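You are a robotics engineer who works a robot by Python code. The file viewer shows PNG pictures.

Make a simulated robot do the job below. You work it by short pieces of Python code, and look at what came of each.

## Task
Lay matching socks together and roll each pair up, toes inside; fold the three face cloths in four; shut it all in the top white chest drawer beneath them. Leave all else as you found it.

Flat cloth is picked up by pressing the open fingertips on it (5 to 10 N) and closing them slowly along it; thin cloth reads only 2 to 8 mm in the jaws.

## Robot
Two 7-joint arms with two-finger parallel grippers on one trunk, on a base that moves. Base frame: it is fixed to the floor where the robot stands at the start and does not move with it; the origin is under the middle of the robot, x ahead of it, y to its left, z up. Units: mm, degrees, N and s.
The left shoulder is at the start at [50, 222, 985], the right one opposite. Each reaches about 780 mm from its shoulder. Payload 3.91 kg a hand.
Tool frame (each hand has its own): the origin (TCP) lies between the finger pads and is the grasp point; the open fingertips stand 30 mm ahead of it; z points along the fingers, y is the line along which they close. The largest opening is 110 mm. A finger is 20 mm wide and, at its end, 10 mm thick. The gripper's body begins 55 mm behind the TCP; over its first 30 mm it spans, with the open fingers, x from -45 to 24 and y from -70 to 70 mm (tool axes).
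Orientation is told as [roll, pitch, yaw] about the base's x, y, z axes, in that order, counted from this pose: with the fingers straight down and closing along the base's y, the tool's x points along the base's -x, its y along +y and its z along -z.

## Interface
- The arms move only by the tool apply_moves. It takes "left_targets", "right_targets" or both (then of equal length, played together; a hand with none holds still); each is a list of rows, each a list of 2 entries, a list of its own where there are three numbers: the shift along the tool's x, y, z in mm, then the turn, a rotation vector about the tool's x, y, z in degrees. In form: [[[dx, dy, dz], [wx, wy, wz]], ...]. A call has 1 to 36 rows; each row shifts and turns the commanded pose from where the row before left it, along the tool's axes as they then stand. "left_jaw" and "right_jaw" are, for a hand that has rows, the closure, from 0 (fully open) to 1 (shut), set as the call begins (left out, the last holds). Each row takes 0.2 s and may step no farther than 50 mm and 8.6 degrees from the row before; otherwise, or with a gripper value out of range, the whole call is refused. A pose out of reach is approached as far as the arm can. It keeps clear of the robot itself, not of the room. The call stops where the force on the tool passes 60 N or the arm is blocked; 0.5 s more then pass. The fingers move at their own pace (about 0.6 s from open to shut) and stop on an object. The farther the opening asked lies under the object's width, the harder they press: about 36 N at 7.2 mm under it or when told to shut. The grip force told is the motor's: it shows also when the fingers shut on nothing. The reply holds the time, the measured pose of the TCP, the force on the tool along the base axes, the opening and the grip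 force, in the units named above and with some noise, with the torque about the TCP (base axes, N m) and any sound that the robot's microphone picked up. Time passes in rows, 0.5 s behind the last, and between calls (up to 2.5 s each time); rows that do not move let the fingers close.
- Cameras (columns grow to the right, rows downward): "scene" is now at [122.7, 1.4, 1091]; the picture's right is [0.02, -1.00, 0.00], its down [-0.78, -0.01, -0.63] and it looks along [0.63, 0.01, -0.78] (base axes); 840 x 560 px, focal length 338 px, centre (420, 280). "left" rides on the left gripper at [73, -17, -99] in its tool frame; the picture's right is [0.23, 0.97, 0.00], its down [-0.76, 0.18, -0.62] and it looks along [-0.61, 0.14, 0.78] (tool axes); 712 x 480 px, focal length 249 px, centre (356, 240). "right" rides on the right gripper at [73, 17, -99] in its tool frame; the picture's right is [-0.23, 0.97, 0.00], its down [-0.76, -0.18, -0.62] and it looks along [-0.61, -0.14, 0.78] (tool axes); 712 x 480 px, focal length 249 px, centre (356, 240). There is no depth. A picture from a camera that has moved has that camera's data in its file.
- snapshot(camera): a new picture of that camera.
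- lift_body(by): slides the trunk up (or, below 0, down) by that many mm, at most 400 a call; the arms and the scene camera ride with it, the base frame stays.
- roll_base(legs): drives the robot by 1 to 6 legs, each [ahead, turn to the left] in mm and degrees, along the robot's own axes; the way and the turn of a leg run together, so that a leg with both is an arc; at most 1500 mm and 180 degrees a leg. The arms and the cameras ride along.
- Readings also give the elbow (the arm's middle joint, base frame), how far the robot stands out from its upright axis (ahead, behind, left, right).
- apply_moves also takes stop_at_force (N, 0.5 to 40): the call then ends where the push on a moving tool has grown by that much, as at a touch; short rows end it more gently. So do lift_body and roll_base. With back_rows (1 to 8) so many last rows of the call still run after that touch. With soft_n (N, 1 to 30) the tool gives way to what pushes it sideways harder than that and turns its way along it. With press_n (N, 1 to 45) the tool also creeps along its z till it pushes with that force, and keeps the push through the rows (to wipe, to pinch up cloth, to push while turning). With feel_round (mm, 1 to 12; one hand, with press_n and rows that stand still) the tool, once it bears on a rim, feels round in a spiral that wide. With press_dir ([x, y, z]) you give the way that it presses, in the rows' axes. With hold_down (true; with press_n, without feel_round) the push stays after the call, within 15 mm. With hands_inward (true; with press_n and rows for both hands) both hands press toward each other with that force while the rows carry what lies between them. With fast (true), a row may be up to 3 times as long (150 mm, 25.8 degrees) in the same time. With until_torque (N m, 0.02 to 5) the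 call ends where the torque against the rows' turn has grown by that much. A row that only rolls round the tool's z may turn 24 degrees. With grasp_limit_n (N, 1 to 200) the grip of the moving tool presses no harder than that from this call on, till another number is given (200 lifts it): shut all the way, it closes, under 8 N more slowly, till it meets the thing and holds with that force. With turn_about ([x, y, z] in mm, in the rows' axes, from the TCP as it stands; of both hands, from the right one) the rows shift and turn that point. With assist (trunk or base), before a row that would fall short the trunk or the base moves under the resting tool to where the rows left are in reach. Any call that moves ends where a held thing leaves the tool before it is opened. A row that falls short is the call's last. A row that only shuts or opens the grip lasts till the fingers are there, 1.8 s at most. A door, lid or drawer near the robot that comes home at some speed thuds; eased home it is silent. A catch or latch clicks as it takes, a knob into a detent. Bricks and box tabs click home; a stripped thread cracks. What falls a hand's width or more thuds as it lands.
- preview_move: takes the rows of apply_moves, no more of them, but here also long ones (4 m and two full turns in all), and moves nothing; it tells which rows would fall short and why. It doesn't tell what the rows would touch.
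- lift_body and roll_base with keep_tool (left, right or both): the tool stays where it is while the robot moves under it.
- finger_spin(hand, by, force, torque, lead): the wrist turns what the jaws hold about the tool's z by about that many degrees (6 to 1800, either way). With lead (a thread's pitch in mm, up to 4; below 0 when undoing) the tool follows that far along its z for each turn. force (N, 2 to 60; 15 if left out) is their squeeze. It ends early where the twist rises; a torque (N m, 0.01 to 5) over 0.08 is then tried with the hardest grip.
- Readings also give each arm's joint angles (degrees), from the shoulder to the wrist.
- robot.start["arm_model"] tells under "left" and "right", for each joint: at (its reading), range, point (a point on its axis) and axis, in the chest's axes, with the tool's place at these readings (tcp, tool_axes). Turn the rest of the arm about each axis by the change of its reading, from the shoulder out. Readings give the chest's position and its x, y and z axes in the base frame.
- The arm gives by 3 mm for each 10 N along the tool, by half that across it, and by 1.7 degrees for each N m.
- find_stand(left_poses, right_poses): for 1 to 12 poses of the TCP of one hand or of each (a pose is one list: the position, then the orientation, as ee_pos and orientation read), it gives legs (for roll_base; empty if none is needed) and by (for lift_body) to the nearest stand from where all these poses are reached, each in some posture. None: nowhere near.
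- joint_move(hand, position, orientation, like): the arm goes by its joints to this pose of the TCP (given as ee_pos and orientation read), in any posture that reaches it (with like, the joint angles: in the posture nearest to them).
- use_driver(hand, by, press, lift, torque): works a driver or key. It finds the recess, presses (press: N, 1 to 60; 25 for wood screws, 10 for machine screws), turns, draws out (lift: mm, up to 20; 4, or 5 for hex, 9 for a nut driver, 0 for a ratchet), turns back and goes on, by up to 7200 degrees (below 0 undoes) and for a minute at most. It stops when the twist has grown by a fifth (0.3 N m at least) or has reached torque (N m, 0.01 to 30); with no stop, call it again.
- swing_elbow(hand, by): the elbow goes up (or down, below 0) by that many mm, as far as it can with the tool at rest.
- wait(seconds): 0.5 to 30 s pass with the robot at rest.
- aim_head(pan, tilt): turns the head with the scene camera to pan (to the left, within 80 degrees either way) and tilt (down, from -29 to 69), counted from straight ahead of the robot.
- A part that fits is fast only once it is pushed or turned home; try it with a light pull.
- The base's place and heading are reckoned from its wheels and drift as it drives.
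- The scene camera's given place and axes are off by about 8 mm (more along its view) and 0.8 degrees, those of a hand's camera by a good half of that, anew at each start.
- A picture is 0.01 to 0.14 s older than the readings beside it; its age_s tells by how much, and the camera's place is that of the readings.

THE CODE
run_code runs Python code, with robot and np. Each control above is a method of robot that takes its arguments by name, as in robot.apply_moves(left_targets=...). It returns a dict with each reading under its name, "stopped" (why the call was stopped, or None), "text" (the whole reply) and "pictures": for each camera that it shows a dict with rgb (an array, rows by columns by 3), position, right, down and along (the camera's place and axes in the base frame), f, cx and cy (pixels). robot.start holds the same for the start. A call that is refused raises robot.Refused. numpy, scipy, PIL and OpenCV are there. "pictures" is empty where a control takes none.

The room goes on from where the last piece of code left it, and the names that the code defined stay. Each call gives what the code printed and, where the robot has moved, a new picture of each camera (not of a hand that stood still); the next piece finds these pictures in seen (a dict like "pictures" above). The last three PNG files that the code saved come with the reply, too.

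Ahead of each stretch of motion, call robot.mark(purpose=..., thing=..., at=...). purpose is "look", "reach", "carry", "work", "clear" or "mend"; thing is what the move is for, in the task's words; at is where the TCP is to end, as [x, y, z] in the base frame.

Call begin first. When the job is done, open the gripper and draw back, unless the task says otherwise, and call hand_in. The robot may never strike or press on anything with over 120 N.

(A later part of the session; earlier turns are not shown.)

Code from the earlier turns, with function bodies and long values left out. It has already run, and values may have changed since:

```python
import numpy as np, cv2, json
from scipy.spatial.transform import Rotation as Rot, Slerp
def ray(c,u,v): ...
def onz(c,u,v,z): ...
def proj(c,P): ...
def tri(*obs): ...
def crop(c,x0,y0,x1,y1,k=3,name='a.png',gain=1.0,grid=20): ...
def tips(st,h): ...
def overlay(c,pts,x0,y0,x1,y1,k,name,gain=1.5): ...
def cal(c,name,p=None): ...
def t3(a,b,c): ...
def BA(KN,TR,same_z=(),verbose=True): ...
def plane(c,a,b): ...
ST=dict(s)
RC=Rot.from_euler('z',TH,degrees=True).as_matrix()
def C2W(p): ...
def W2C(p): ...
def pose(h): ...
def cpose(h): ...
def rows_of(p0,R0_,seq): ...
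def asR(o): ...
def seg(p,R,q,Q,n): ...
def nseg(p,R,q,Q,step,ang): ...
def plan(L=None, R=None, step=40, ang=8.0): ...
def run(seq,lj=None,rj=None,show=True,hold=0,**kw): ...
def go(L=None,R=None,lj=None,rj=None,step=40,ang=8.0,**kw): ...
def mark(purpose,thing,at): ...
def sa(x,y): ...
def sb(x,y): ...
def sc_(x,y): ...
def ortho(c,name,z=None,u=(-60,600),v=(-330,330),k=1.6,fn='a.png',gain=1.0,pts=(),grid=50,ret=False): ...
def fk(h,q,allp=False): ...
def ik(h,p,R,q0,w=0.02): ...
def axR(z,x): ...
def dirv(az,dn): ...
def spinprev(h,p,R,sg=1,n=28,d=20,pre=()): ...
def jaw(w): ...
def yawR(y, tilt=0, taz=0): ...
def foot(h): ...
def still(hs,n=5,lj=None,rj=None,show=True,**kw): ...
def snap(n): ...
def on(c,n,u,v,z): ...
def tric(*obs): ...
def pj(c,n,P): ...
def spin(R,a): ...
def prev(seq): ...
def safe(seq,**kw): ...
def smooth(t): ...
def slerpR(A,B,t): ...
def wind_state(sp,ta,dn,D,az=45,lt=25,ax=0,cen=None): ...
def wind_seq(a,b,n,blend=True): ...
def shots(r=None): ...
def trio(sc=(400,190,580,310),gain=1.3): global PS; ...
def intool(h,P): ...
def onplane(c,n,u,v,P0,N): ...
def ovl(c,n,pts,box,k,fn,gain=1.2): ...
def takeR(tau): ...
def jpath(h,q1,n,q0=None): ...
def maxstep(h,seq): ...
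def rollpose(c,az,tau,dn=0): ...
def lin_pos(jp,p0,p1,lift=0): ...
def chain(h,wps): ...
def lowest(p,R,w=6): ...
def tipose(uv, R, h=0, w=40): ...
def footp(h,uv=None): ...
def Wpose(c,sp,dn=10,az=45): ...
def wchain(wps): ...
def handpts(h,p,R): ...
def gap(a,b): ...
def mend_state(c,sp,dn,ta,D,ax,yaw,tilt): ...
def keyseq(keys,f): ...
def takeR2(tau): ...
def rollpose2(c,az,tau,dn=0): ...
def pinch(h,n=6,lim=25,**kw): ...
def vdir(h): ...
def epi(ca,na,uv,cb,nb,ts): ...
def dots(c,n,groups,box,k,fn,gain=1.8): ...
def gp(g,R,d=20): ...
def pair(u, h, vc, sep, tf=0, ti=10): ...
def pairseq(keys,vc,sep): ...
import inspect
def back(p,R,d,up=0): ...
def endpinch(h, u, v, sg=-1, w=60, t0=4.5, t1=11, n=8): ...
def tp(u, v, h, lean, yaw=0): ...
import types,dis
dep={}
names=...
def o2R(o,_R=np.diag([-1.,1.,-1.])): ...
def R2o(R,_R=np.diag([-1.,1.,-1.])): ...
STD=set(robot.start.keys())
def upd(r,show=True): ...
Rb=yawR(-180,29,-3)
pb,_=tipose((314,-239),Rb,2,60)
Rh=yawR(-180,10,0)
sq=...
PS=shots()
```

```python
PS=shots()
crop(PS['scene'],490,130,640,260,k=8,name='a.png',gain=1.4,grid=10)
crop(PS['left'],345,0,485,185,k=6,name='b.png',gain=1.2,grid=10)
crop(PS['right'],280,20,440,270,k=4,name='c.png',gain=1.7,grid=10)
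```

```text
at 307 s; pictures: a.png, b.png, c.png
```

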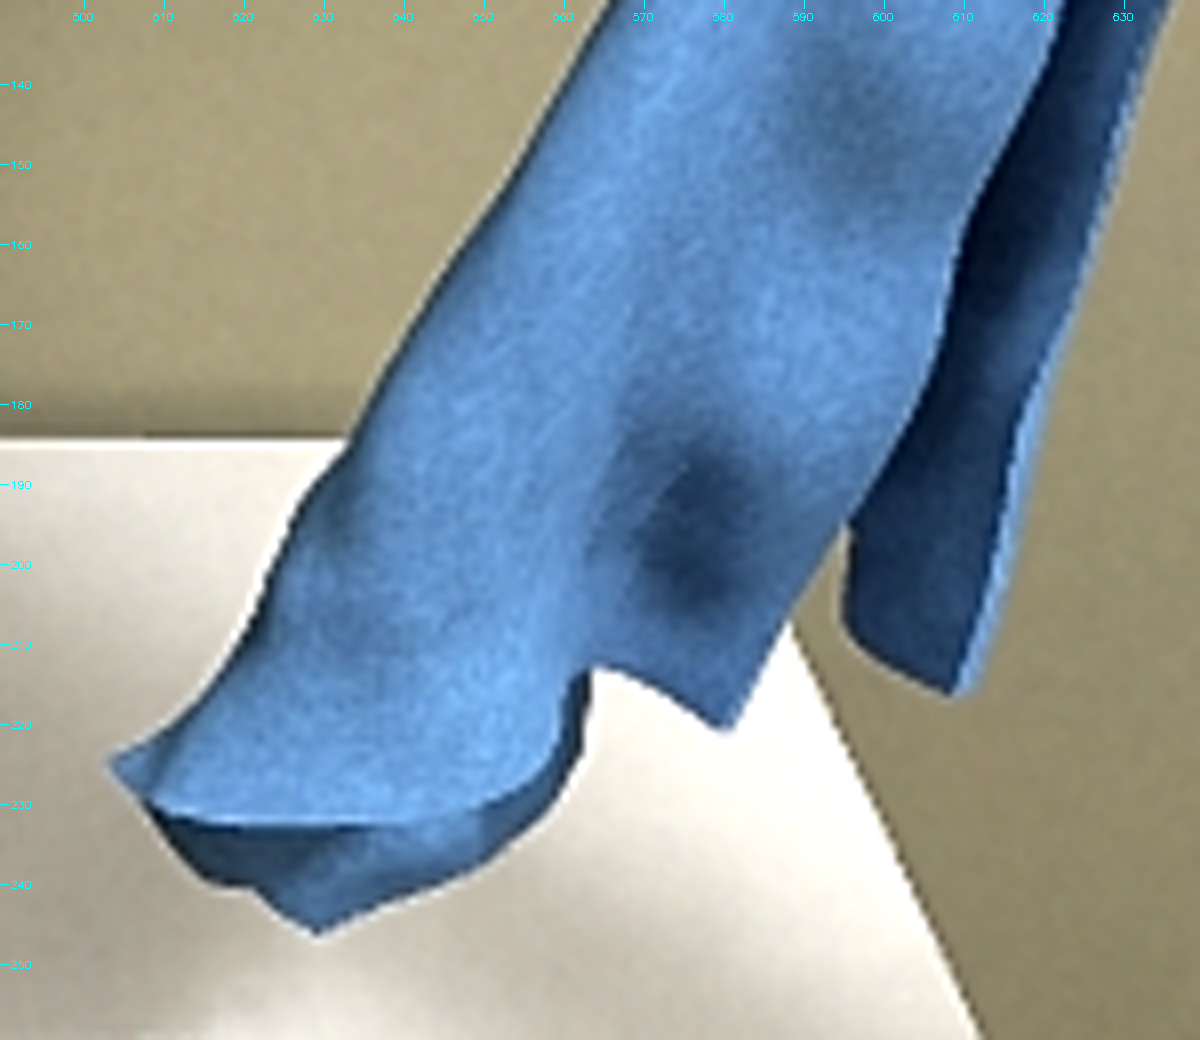

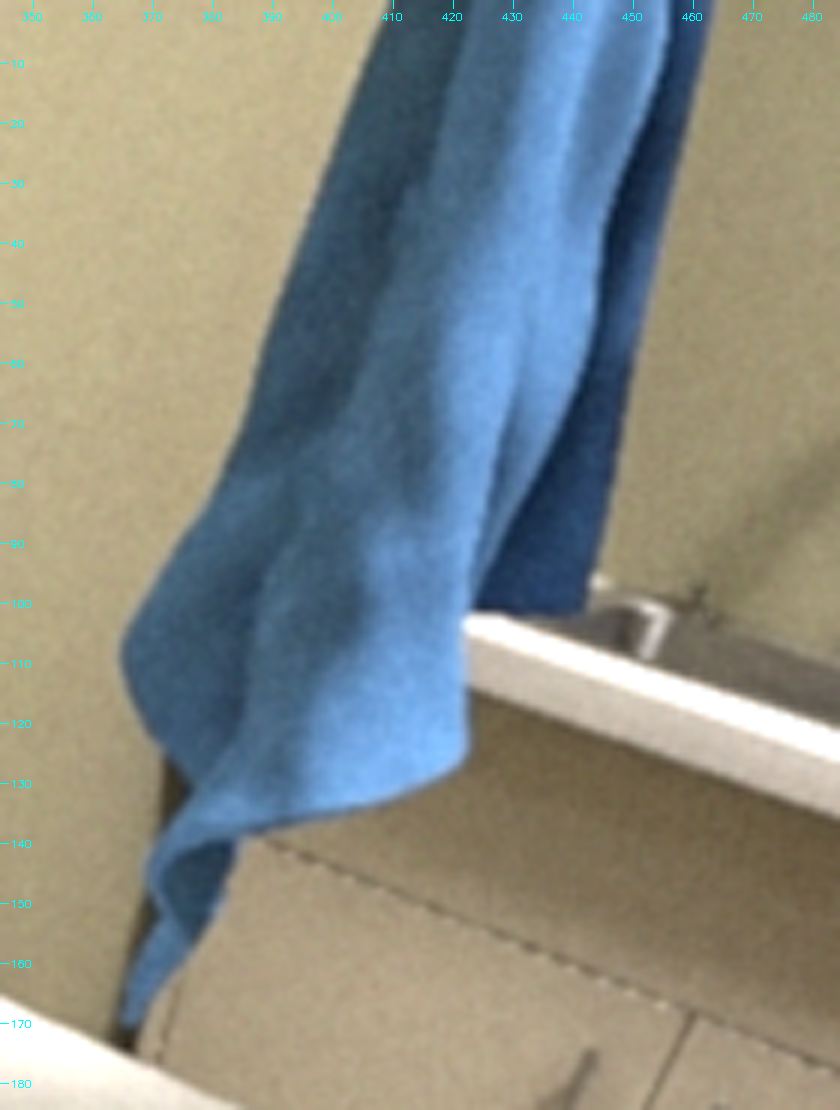

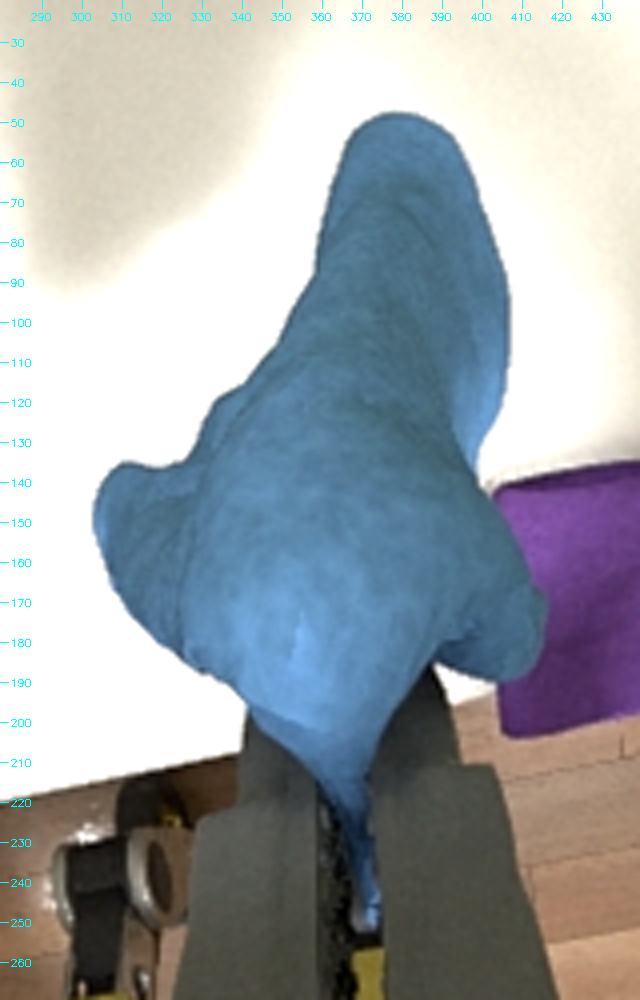

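```python
Sc,Lf,Rt=PS['scene'],PS['left'],PS['right']
def t2(a,b,cam='left'): 
    P,e=tric((PS['scene'],'scene',*a),(PS[cam],cam,*b));print(a,b,P,e);return P
c2=t2((610,217),(442,102))
cl=t2((529,246.5),(365.5,171))
for b in[(423,101),(420,108),(416,115),(412,120)]: t2((580,221),b)
t2((503,225),(370,145));t2((563,213),(422,125));t2((540,232),(422,125))
for z in(905,915,925,935,945):
    P=on(Sc,'scene',580,221,z);print(z,P,pj(Lf,'left',P) if 1 else 0)
```

```text
(610, 217) (442, 102) [ 112.3 -147.6  999.6] [1.3, 1.3]
(529, 246.5) (365.5, 171) [172.7 -84.7 885.7] [1.4, 1.4]
(580, 221) (423, 101) [ 125.2 -116.1  991.5] [8.8, 8.8]
(580, 221) (420, 108) [ 129.2 -120.2  984.1] [5.8, 5.8]
(580, 221) (416, 115) [ 134.8 -124.9  975.6] [2.9, 2.9]
(580, 221) (412, 120) [ 140.5 -129.1  968.3] [1.2, 1.2]
(503, 225) (370, 145) [154.2 -28.8 945.1] [1.1, 1.1]
(563, 213) (422, 125) [123.4 -96.6 981.3] [10.5, 10.5]
(540, 232) (422, 125) [107.7 -64.6 978. ] [1.4, 1.4]
905 [ 211.8 -171.6  905. ] [372.1 142.2]
915 [ 200.2 -164.8  915. ] [377.5 139.4]
925 [ 188.7 -158.   925. ] [383.2 136.5]
935 [ 177.1 -151.2  935. ] [389.4 133.4]
945 [ 165.6 -144.4  945. ] [395.9 130. ]
at 307 s; pictures: none, as the robot has not moved
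```

```python
print(pj(Rt,'right',c2),pj(Rt,'right',np.array([140.5,-129,968])),pj(Rt,'right',np.array([107.7,-64.6,978])))
for a in[(595,208),(601,213),(595.5,197)]:
    for b in[(423,101),(428,101),(433,102)]: t2(a,b)
for a in[(613,212),(618,190),(625,165)]:
    for z in(1000,1020,1040,1060):
        P=on(Sc,'scene',*a,z);print(a,P,pj(Lf,'left',P),pj(Rt,'right',P))
```

```text
[407.5 161.5] [384.1 134.9] [337.2 177.2]
(595, 208) (423, 101) [ 136.6 -138.3  994.3] [1.3, 1.3]
(595, 208) (428, 101) [ 129.9 -134.9  997.8] [0.2, 0.2]
(595, 208) (433, 102) [ 123.3 -131.9 1000.4] [2.3, 2.3]
(601, 213) (423, 101) [ 136.5 -147.5  990.8] [5.0, 5.0]
(601, 213) (428, 101) [ 129.7 -144.   994.3] [3.3, 3.3]
(601, 213) (433, 102) [ 123.1 -140.8  996.9] [1.2, 1.2]
(595.5, 197) (423, 101) [ 141.3 -138.3  999.7] [5.7, 5.7]
(595.5, 197) (428, 101) [ 134.4 -134.7 1003.1] [7.2, 7.2]
(595.5, 197) (433, 102) [ 127.6 -131.4 1005.7] [9.1, 9.1]
(613, 212) [ 119.6 -153.7 1000. ] [438.6 100.9] [412.3 153.4]
(613, 212) [  95.3 -136.8 1020. ] [459.2  90.3] [402.1 184.3]
(613, 212) [  70.9 -119.8 1040. ] [484.   77.5] [391.7 215.9]
(613, 212) [  46.6 -102.9 1060. ] [514.8  61.6] [380.9 248.5]
(618, 190) [ 165.9 -176.1 1000. ] [414.5  91.3] [429.6  99.4]
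(618, 190) [ 138.2 -157.6 1020. ] [433.1  81.4] [417.3 136.7]
(618, 190) [ 110.6 -139.1 1040. ] [455.5  69.4] [404.9 174.6]
(618, 190) [  82.9 -120.6 1060. ] [483.1  54.6] [392.2 213. ]
(625, 165) [ 226.5 -207.5 1000. ] [388.4  80.8] [461.   8.]
(625, 165) [ 194.6 -186.7 1020. ] [404.8  71.6] [444.6  57.6]
(625, 165) [ 162.6 -166.  1040. ] [424.6  60.6] [428.3 107. ]
(625, 165) [ 130.7 -145.3 1060. ] [448.8  47.1] [412. 156.]
at 307 s; pictures: none, as the robot has not moved
```

```python
Rh2=yawR(-250,13,0);ph2=np.array([146,-50,1148.])-30*Rh2[:,2]
RL=axR(dirv(-45,0),[0,0,1]);pL=np.array([102,-42,1012.])-88*RL[:,2]
sq={'right':chain('right',[(ph2,Rh2,12)]),'left':chain('left',[(pL,RL,12)])}
print(pL,min(gap(a,b) for a,b in zip(sq['left'],sq['right'])))
mark('reach','blue face cloth',pL)
safe(sq,lj=jaw(24),hold=2)
```

```text
[  39.8   20.2 1012. ] 143.7851201523312
t 309.5 stopped None
  left c [  39.6   20.1 1012. ] o [-162.9   89.8  -28. ] F [0.7, -0.8, -1.8] open 23.0 gf 0.1 q [37, 30, -75, 126, -31, -41, -109]
  right c [ 139.4  -49.8 1177.2] o [-12.2   4.6 109.3] F [1.1, -0.2, 0.6] open 4.6 gf 21.3 q [113, 31, -87, 88, -82, 99, 128]
at 310 s; pictures: scene, right, left
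```

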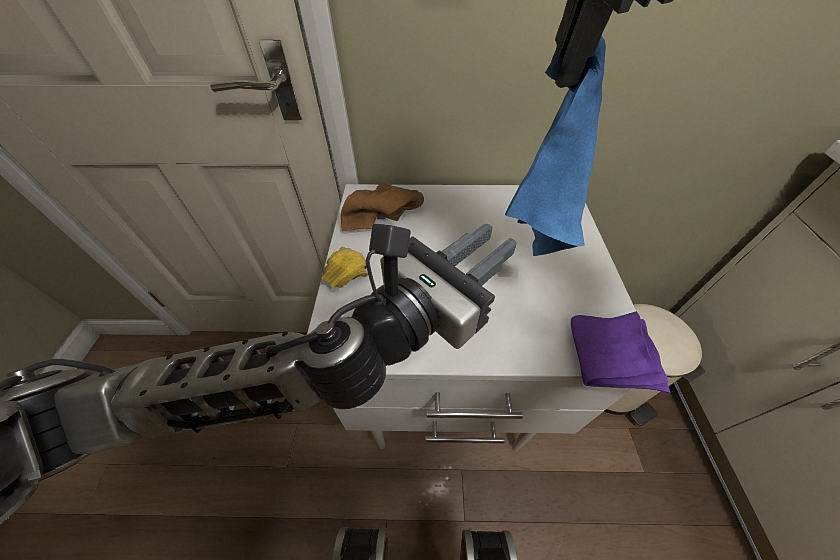

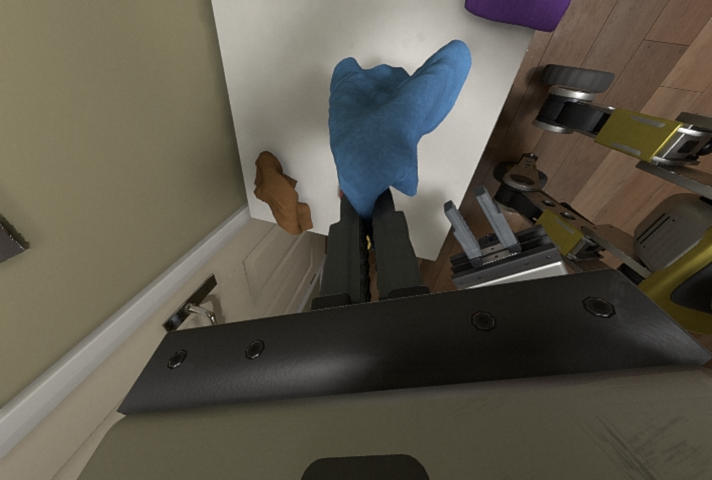

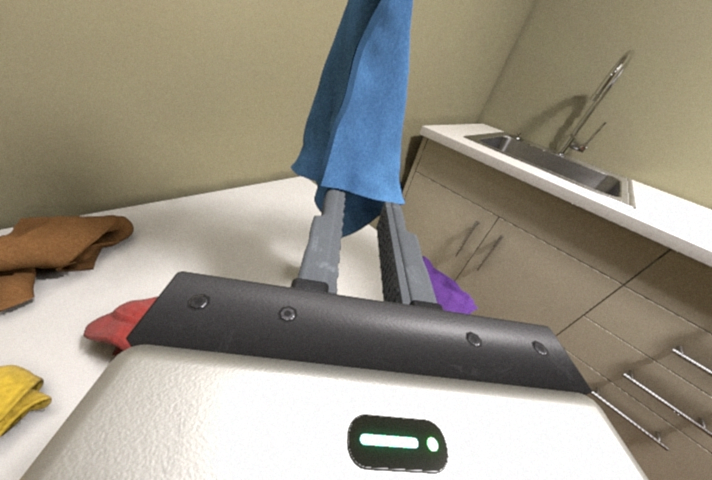

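```python
PS=shots()
crop(PS['scene'],490,130,610,270,k=8,name='a.png',gain=1.4,grid=10)
crop(PS['left'],280,60,430,250,k=6,name='b.png',gain=1.2,grid=10)
crop(PS['right'],310,20,530,270,k=4,name='c.png',gain=1.7,grid=10)
```

```text
at 312 s; pictures: a.png, b.png, c.png
```

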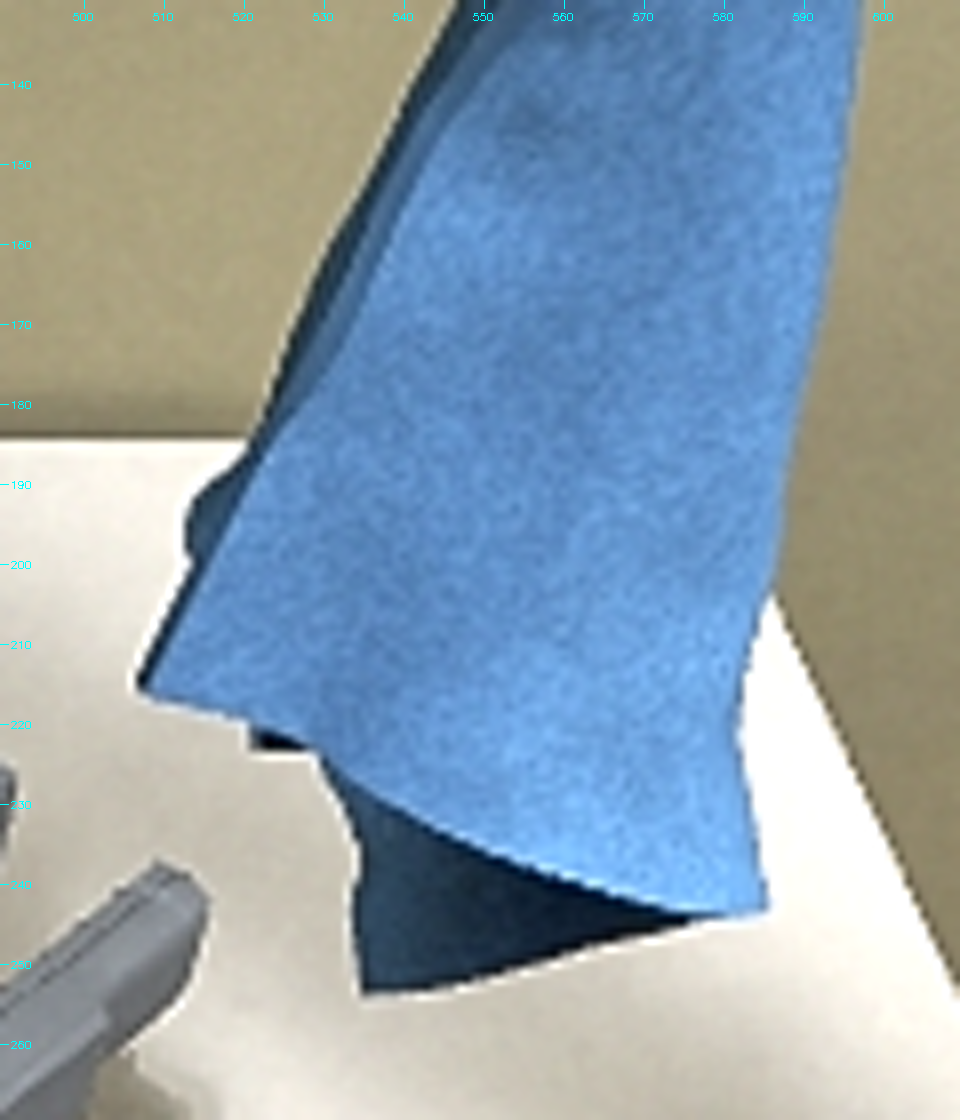

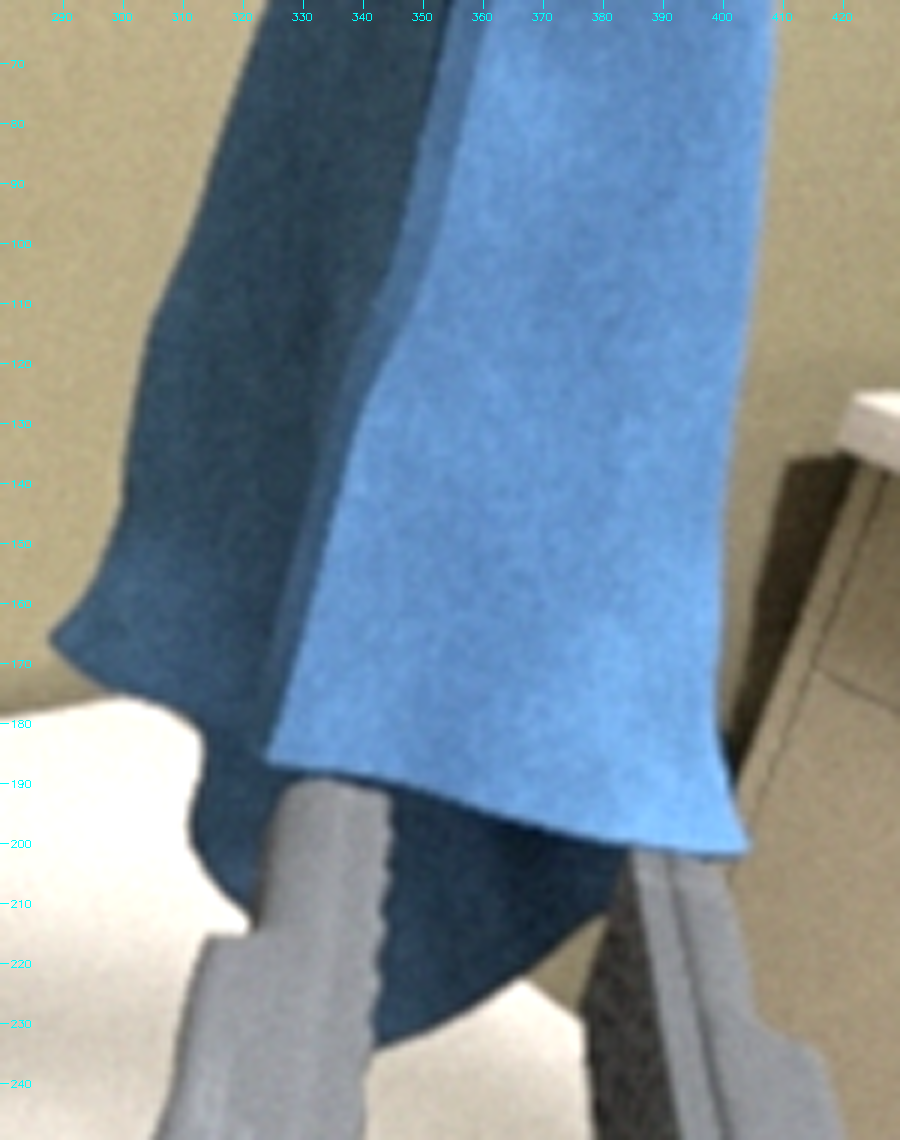

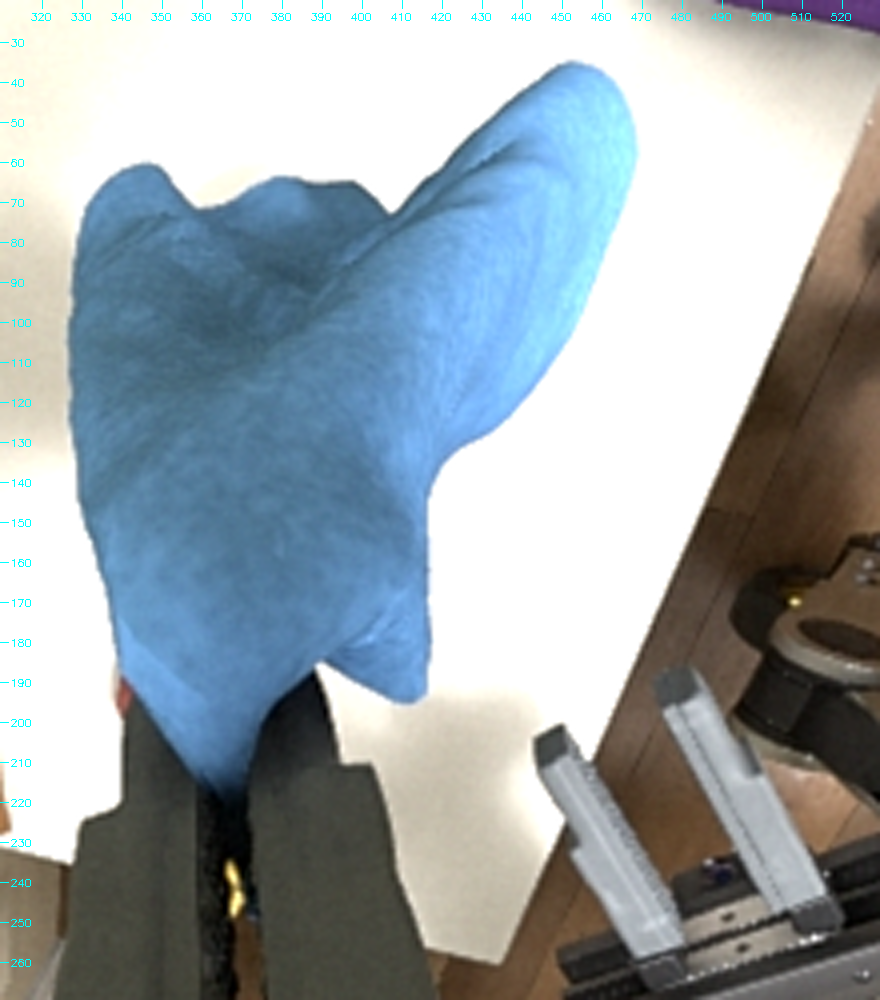

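```python
Sc,Lf,Rt=PS['scene'],PS['left'],PS['right']
cB=t2((507,215.5),(323.5,186.5))
t2((585.5,243),(404.5,201))
t2((521,222.5),(312,185));t2((521,222.5),(311,200));t2((513,195),(288,166))
# pair points along the lower edge and the upright edge by epipolar error
def along(a_list,bpoly,cam='left'):
    B=np.concatenate([np.linspace(p,q,20) for p,q in zip(np.array(bpoly,float)[:-1],np.array(bpoly,float)[1:])])
    for a in a_list:
        res=[tric((PS['scene'],'scene',*a),(PS[cam],cam,*b)) for b in B];i=int(np.argmin([r[1][0] for r in res]));print(a,B[i],res[i])
along([(515,218),(522,220),(530,224),(545,233)],[(324,186.5),(340,189),(360,194),(380,199),(404,201)])
along([(512,204),(519,192),(528,168)],[(323.5,186),(328,160),(335,125),(347,100),(355,60)])
print(pj(Rt,'right',cB))
```

```text
(507, 215.5) (323.5, 186.5) [114.5 -18.8 999. ] [0.1, 0.1]
(585.5, 243) (404.5, 201) [  96.5 -123.9  969.6] [0.8, 0.8]
(521, 222.5) (312, 185) [152.5 -48.  966.3] [9.6, 9.6]
(521, 222.5) (311, 200) [169.9 -58.2 942.9] [3.1, 3.1]
(513, 195) (288, 166) [194.2 -42.9 974.5] [3.0, 3.0]
(515, 218) [334.9 188.2] (array([112. , -29. , 996.9]), [0.0, 0.0])
(522, 220) [342.1 189.5] (array([113. , -38.9, 993. ]), [0.1, 0.1])
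(530, 224) [354.7 192.7] (array([106.7, -48.4, 991.6]), [0.1, 0.1])
(545, 233) [378.9 198.7] (array([ 91.7, -64.6, 990.1]), [0.1, 0.1])
(512, 204) [327.1 165.5] (array([ 118.5,  -22.7, 1014. ]), [0.0, 0.0])
(519, 192) [331.3 143.4] (array([ 124.6,  -29.4, 1027.8]), [0.2, 0.2])
(528, 168) [349.1  89.5] (array([ 117. ,  -30. , 1065.7]), [0.1, 0.1])
[418.3 166.5]
at 312 s; pictures: none, as the robot has not moved
```

```python
RL=axR(dirv(-90,0),[0,0,1]);pg=np.array([115,-19,1013.])
sq={'left':chain('left',[((85,42,1013),axR(dirv(-72,0),[0,0,1]),4),((114,28,1013),RL,3),(pg,RL,4)])}
mark('reach','blue face cloth',pg)
safe(sq)
PS=shots()
crop(PS['left'],280,110,450,300,k=5,name='b.png',gain=1.2,grid=10)
crop(PS['scene'],440,150,600,270,k=7,name='a.png',gain=1.4,grid=10)
```

```text
t 314.8 stopped None
  left c [ 115.4  -19.  1012.7] o [ 8.6 89.8 98.9] F [1.3, 1.3, 1.1] open 23.0 gf 0.1 q [61, 24, -78, 83, -21, 32, -97]
  right c [ 139.4  -50.  1177. ] o [-12.2   4.6 109.4] F [-0.2, 0.7, 0.4] open 4.6 gf 21.4 q [113, 31, -87, 88, -82, 99, 127]
at 315 s; pictures: scene, left, b.png, a.png
```

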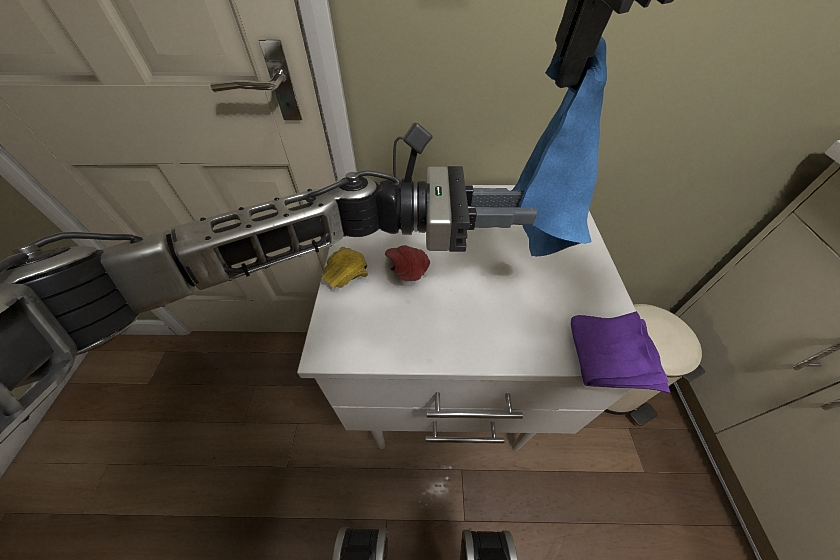

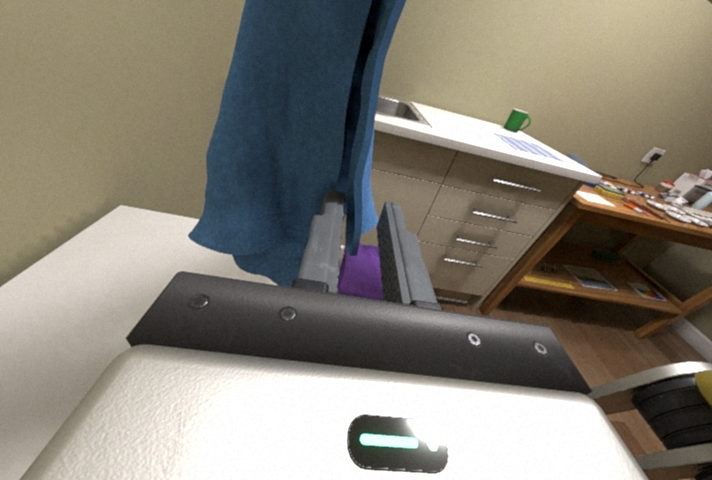

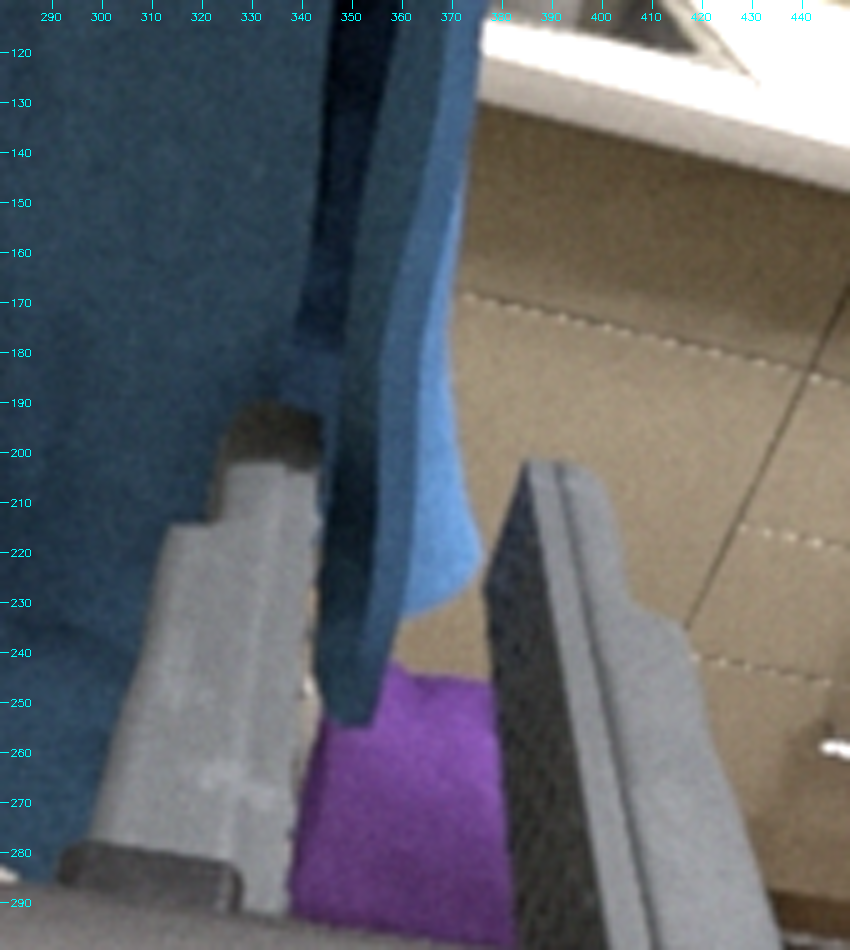

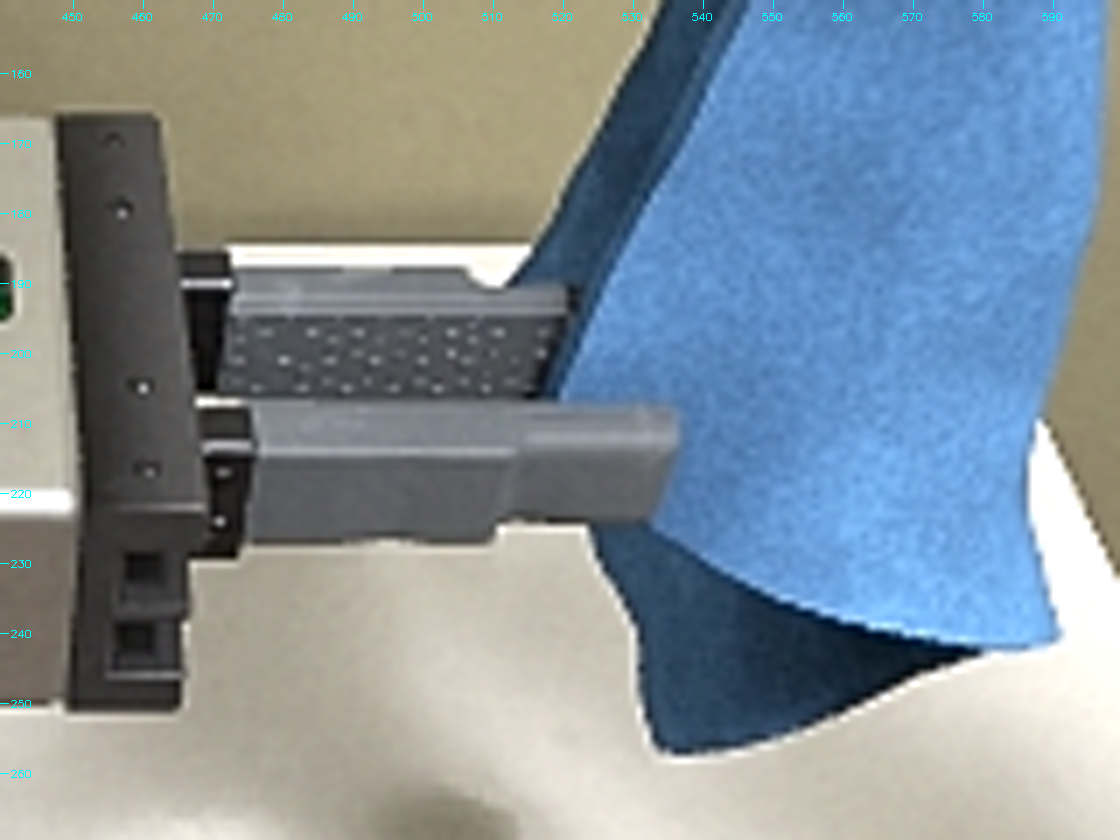

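```python
p,R=cpose('left')
for b in[(353,254),(357,215),(361,180)]:
    for y in(-6,-3,0):
        o,d=ray(cal(PS['left'],'left'),*b);o=W2C(o);d=RC.T@d
        t=(y-(o-p)@R[:,1])/(d@R[:,1]);print(b,y,R.T@(o+t*d-p))
for a,b in[((519,207),(359,215)),((525,195),(361,190)),((531,180),(367,150))]:
    P=t2(a,b);print(R.T@(P-p))
```

```text
(353, 254) -6 [  9.7  -6.  -18.7]
(353, 254) -3 [-4.7 -3.  -2. ]
(353, 254) 0 [-19.1  -0.   14.7]
(357, 215) -6 [17.2 -6.   0. ]
(357, 215) -3 [ 4.5 -3.  20.7]
(357, 215) 0 [-8.3 -0.  41.3]
(361, 180) -6 [26.2 -6.  18.6]
(361, 180) -3 [15.3 -3.  43.1]
(361, 180) 0 [ 4.4  0.  67.7]
(519, 207) (359, 215) [ 116.   -33.5 1016.2] [4.6, 4.6]
[ 3.6 -0.6 14.5]
(525, 195) (361, 190) [ 118.8  -36.8 1030.8] [3.1, 3.1]
[18.2 -3.3 17.8]
(531, 180) (367, 150) [ 120.7  -39.1 1050.6] [2.9, 2.9]
[38.  -5.2 20. ]
at 315 s; pictures: none, as the robot has not moved
```

```python
sq={'left':chain('left',[((112,-27,1013),RL,2)])}
safe(sq,show=False)
r=still(['left'],4,lj=1,grasp_limit_n=25)
PS=shots()
crop(PS['left'],280,110,450,300,k=5,name='b.png',gain=1.2,grid=10)
crop(PS['scene'],440,150,600,270,k=7,name='a.png',gain=1.4,grid=10)
```

```text
t 319.4 stopped None
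  left c [ 112.1  -26.4 1013. ] o [-162.3   89.6  -72.5] F [2.6, 1.2, -0.4] open 3.1 gf 22.7 q [60, 23, -78, 83, -21, 32, -97]
  right c [ 139.3  -49.8 1177.1] o [-12.2   4.6 109.4] F [0.1, 0.6, 0.3] open 4.6 gf 21.0 q [113, 31, -87, 88, -82, 99, 127]
at 319 s; pictures: scene, left, b.png, a.png
```

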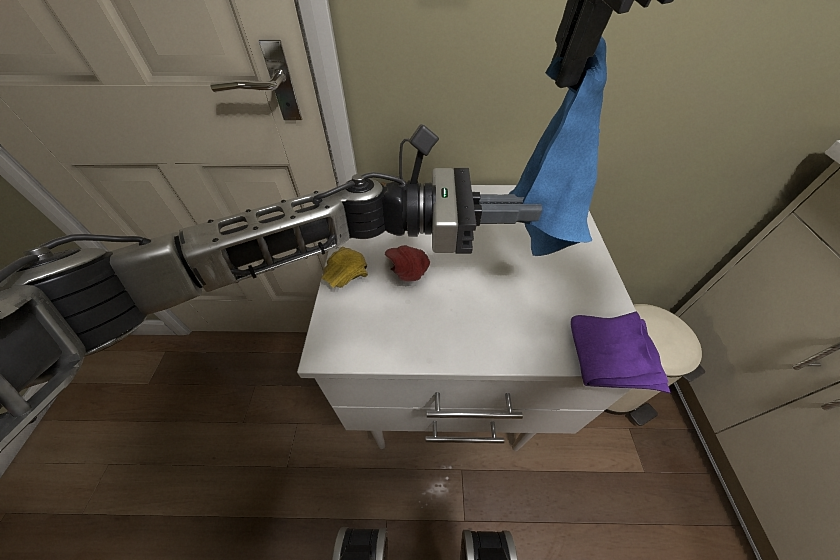

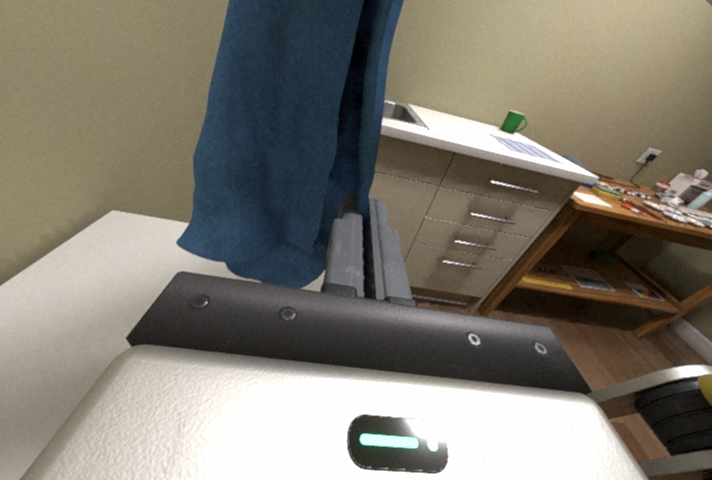

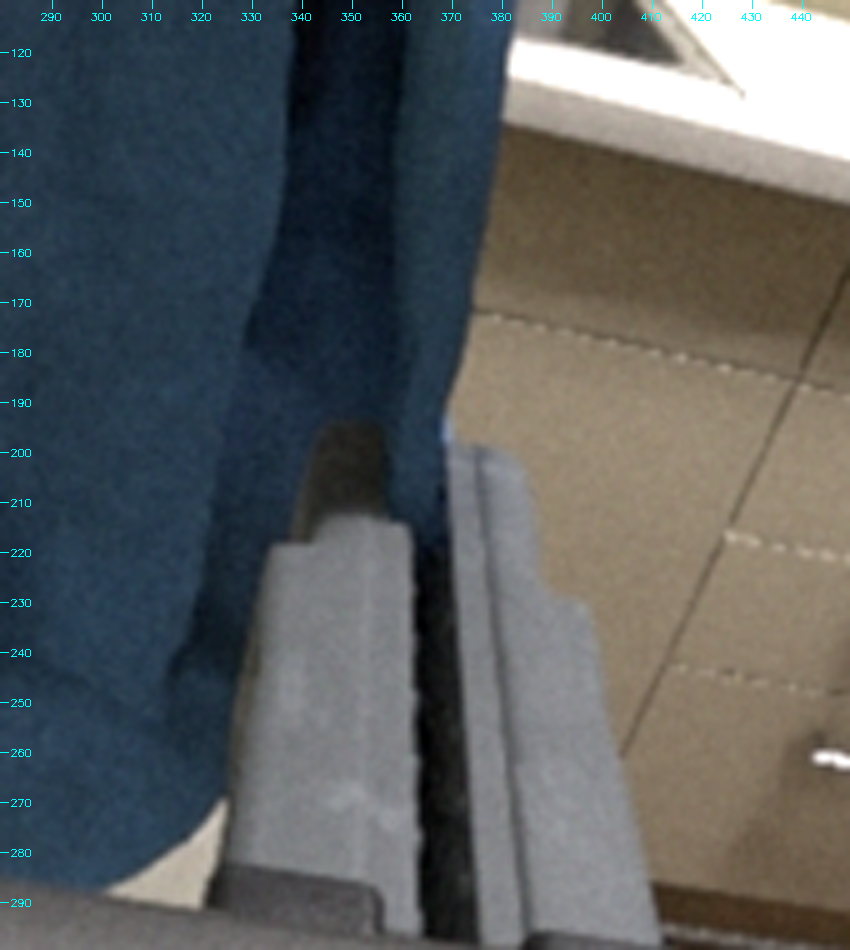

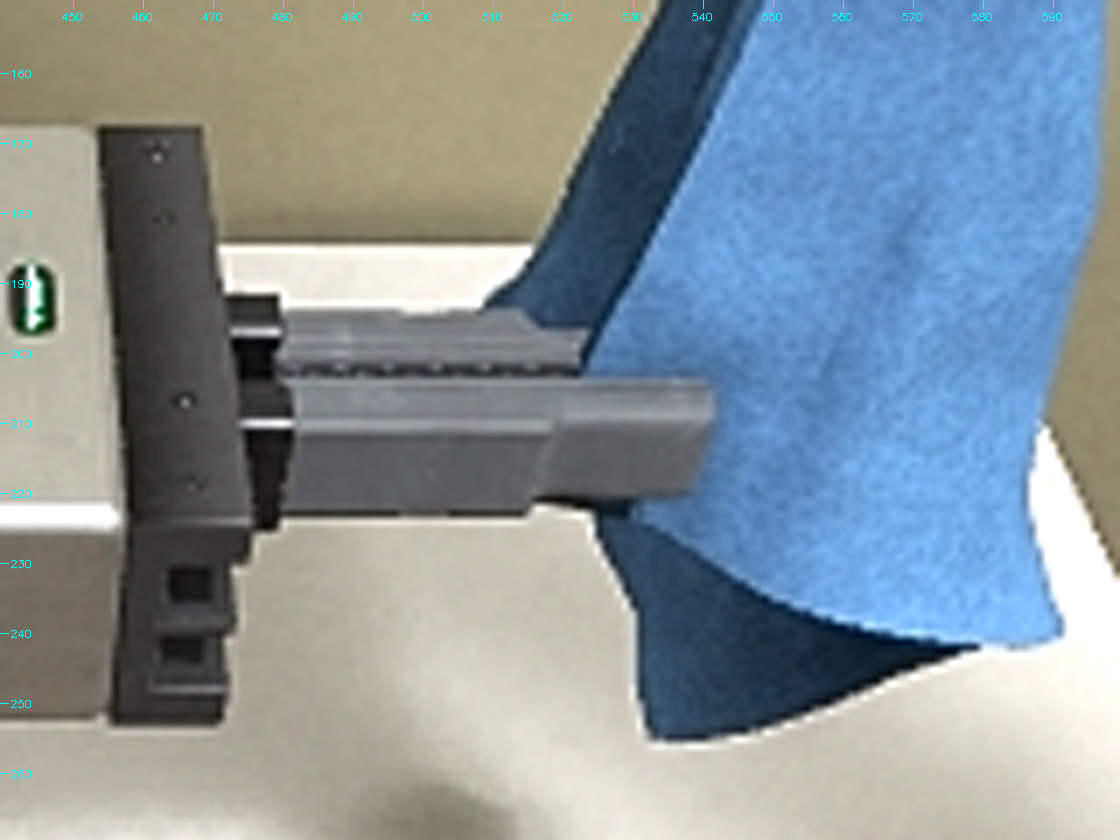

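```python
def swap(hi,g_hi,R_hi,g_lo,R_lo,n=14,bul=25,d=20):
    # hand hi rises to (g_hi,R_hi), the other sinks; the line between the two grips turns and keeps its length or less
    lo='right' if hi=='left' else 'left'
    (pa,Ra),(pb_,Rb_)=cpose(hi),cpose(lo);ga=pa+d*Ra[:,2];gb=pb_+d*Rb_[:,2]
    m0=(ga+gb)/2;m1=(np.array(g_hi)+g_lo)/2;e0=gb-ga;e1=np.array(g_lo)-g_hi
    L0,L1=np.linalg.norm(e0),np.linalg.norm(e1);a=np.cross(e0,e1);ang=np.arctan2(np.linalg.norm(a),e0@e1);a/=np.linalg.norm(a)
    out={hi:[],lo:[]}
    for t in np.arange(1,n+1)/n:
        e=Rot.from_rotvec(a*ang*t).apply(e0)/L0*(L0+(L1-L0)*t);m=m0+(m1-m0)*t+[0,0,bul*np.sin(np.pi*t)]
        out[hi].append(gp(m-e/2,slerpR(Ra,R_hi,t),d));out[lo].append(gp(m+e/2,slerpR(Rb_,R_lo,t),d))
    return out
RLh=yawR(85,13,0)
for RRlo in [spin(axR(dirv(80,35),[0,0,1]),a) for a in(60,-60)]:
    sq=swap('left',(108,15,1165),RLh,np.array([85,-90,1085.]),RRlo,n=16,bul=10)
    print(R2o(RRlo),maxstep('right',sq['right']),maxstep('left',sq['left']),[int(gap(a,b)) for a,b in zip(sq['left'],sq['right'])],prev(sq))
```

```text
[ -51.    24.2 -171.7] (np.float64(11.401686417521232), np.float64(6.039680341450736)) (np.float64(13.855910437410389), np.float64(5.735837520969891)) [100, 104, 108, 111, 104, 98, 93, 90, 89, 92, 93, 91, 87, 81, 77, 73] True
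PREVIEW: right hand would fall short: row 11, 12, 13, 14, 15, 16 (row 11: joint 3, 7 at its end (1 is at the shoulder); short by 7.0 mm and 7.0 degrees; another posture of the arm reaches the last pose; with assist the robot looks for a place from which the rows are in reach)
[ 51.   24.2 -28.3] (np.float64(10.652540959972152), np.float64(9.945862747699925)) (np.float64(13.855910437410389), np.float64(5.735837520969891)) [103, 111, 115, 117, 109, 101, 94, 89, 86, 87, 91, 93, 86, 82, 80, 77] False
at 319 s; pictures: scene
```

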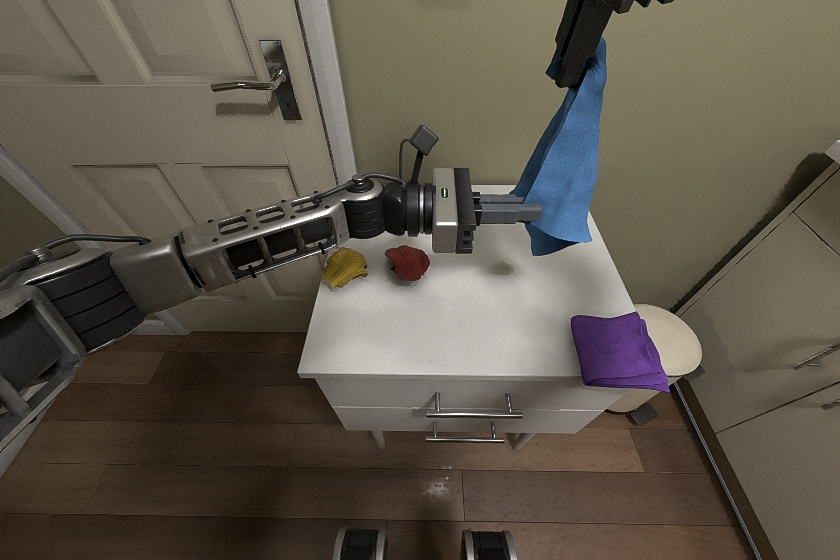

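```python
RRlo=spin(axR(dirv(80,35),[0,0,1]),60)
sq=swap('left',(108,15,1165),RLh,np.array([85,-90,1085.]),RRlo,n=16,bul=10)
mark('carry','blue face cloth',sq['left'][-1][0])
safe(sq,show=False)
p,R=cpose('right');RRw=axR(dirv(60,0),[0,0,1]);pRw=np.array([30,-135,965.])
sq={'right':chain('right',[(p,R,1),(p-55*R[:,2]+[0,0,-25],spin(axR(dirv(75,25),[0,0,1]),40),4),(pRw,RRw,7)])}
mark('reach','blue face cloth',pRw)
safe(sq,rj=jaw(26))
```

```text
t 326.2 stopped None
  left c [ 103.1   14.1 1184.8] o [-12.9  -1.3  85.2] F [-0.4, -0.8, -1.2] open 3.1 gf 22.4 q [142, -8, -126, 70, -37, 74, -38]
  right c [  29.2 -135.7  964. ] o [ 64.8  89.8 -55.3] F [-1.0, 1.0, -1.0] open 26.4 gf 0.0 q [30, 82, -70, 114, 26, 38, -149]
at 326 s; pictures: scene, right, left
```

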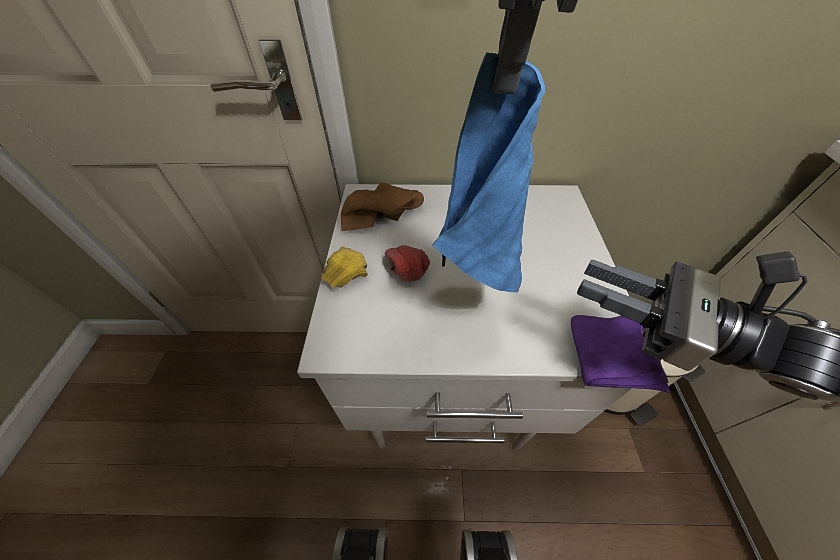

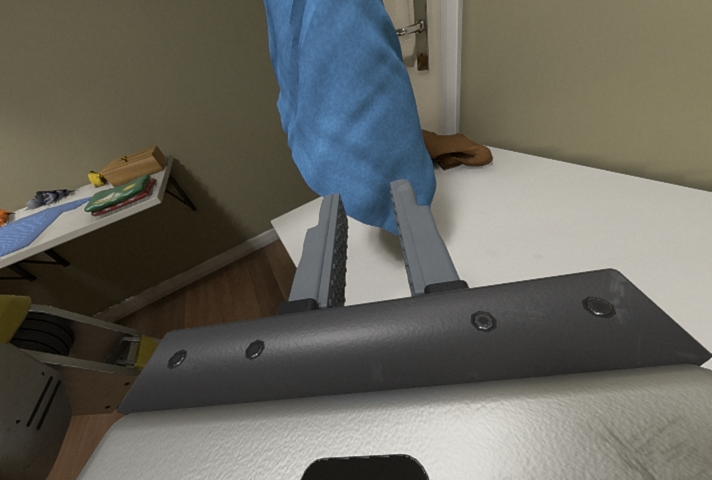

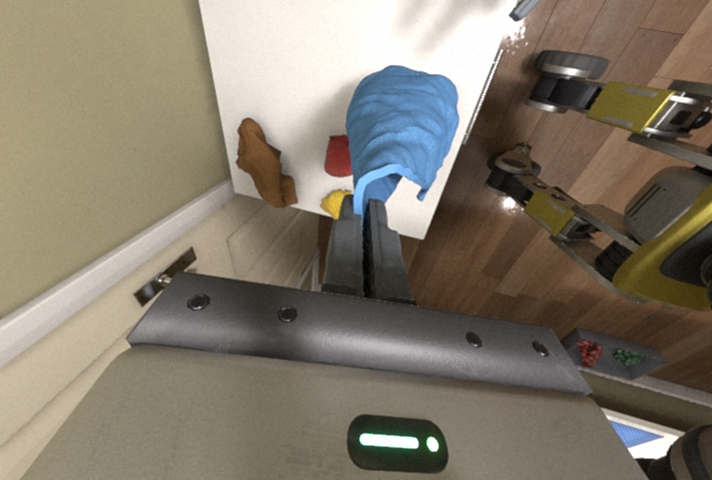

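```python
PS=shots()
crop(PS['scene'],410,40,570,300,k=4,name='a.png',gain=1.4,grid=10)
crop(PS['right'],240,0,460,260,k=4,name='b.png',gain=1.5,grid=10)
crop(PS['left'],330,50,480,230,k=5,name='c.png',gain=1.0,grid=10)
```

```text
at 329 s; pictures: a.png, b.png, c.png
```

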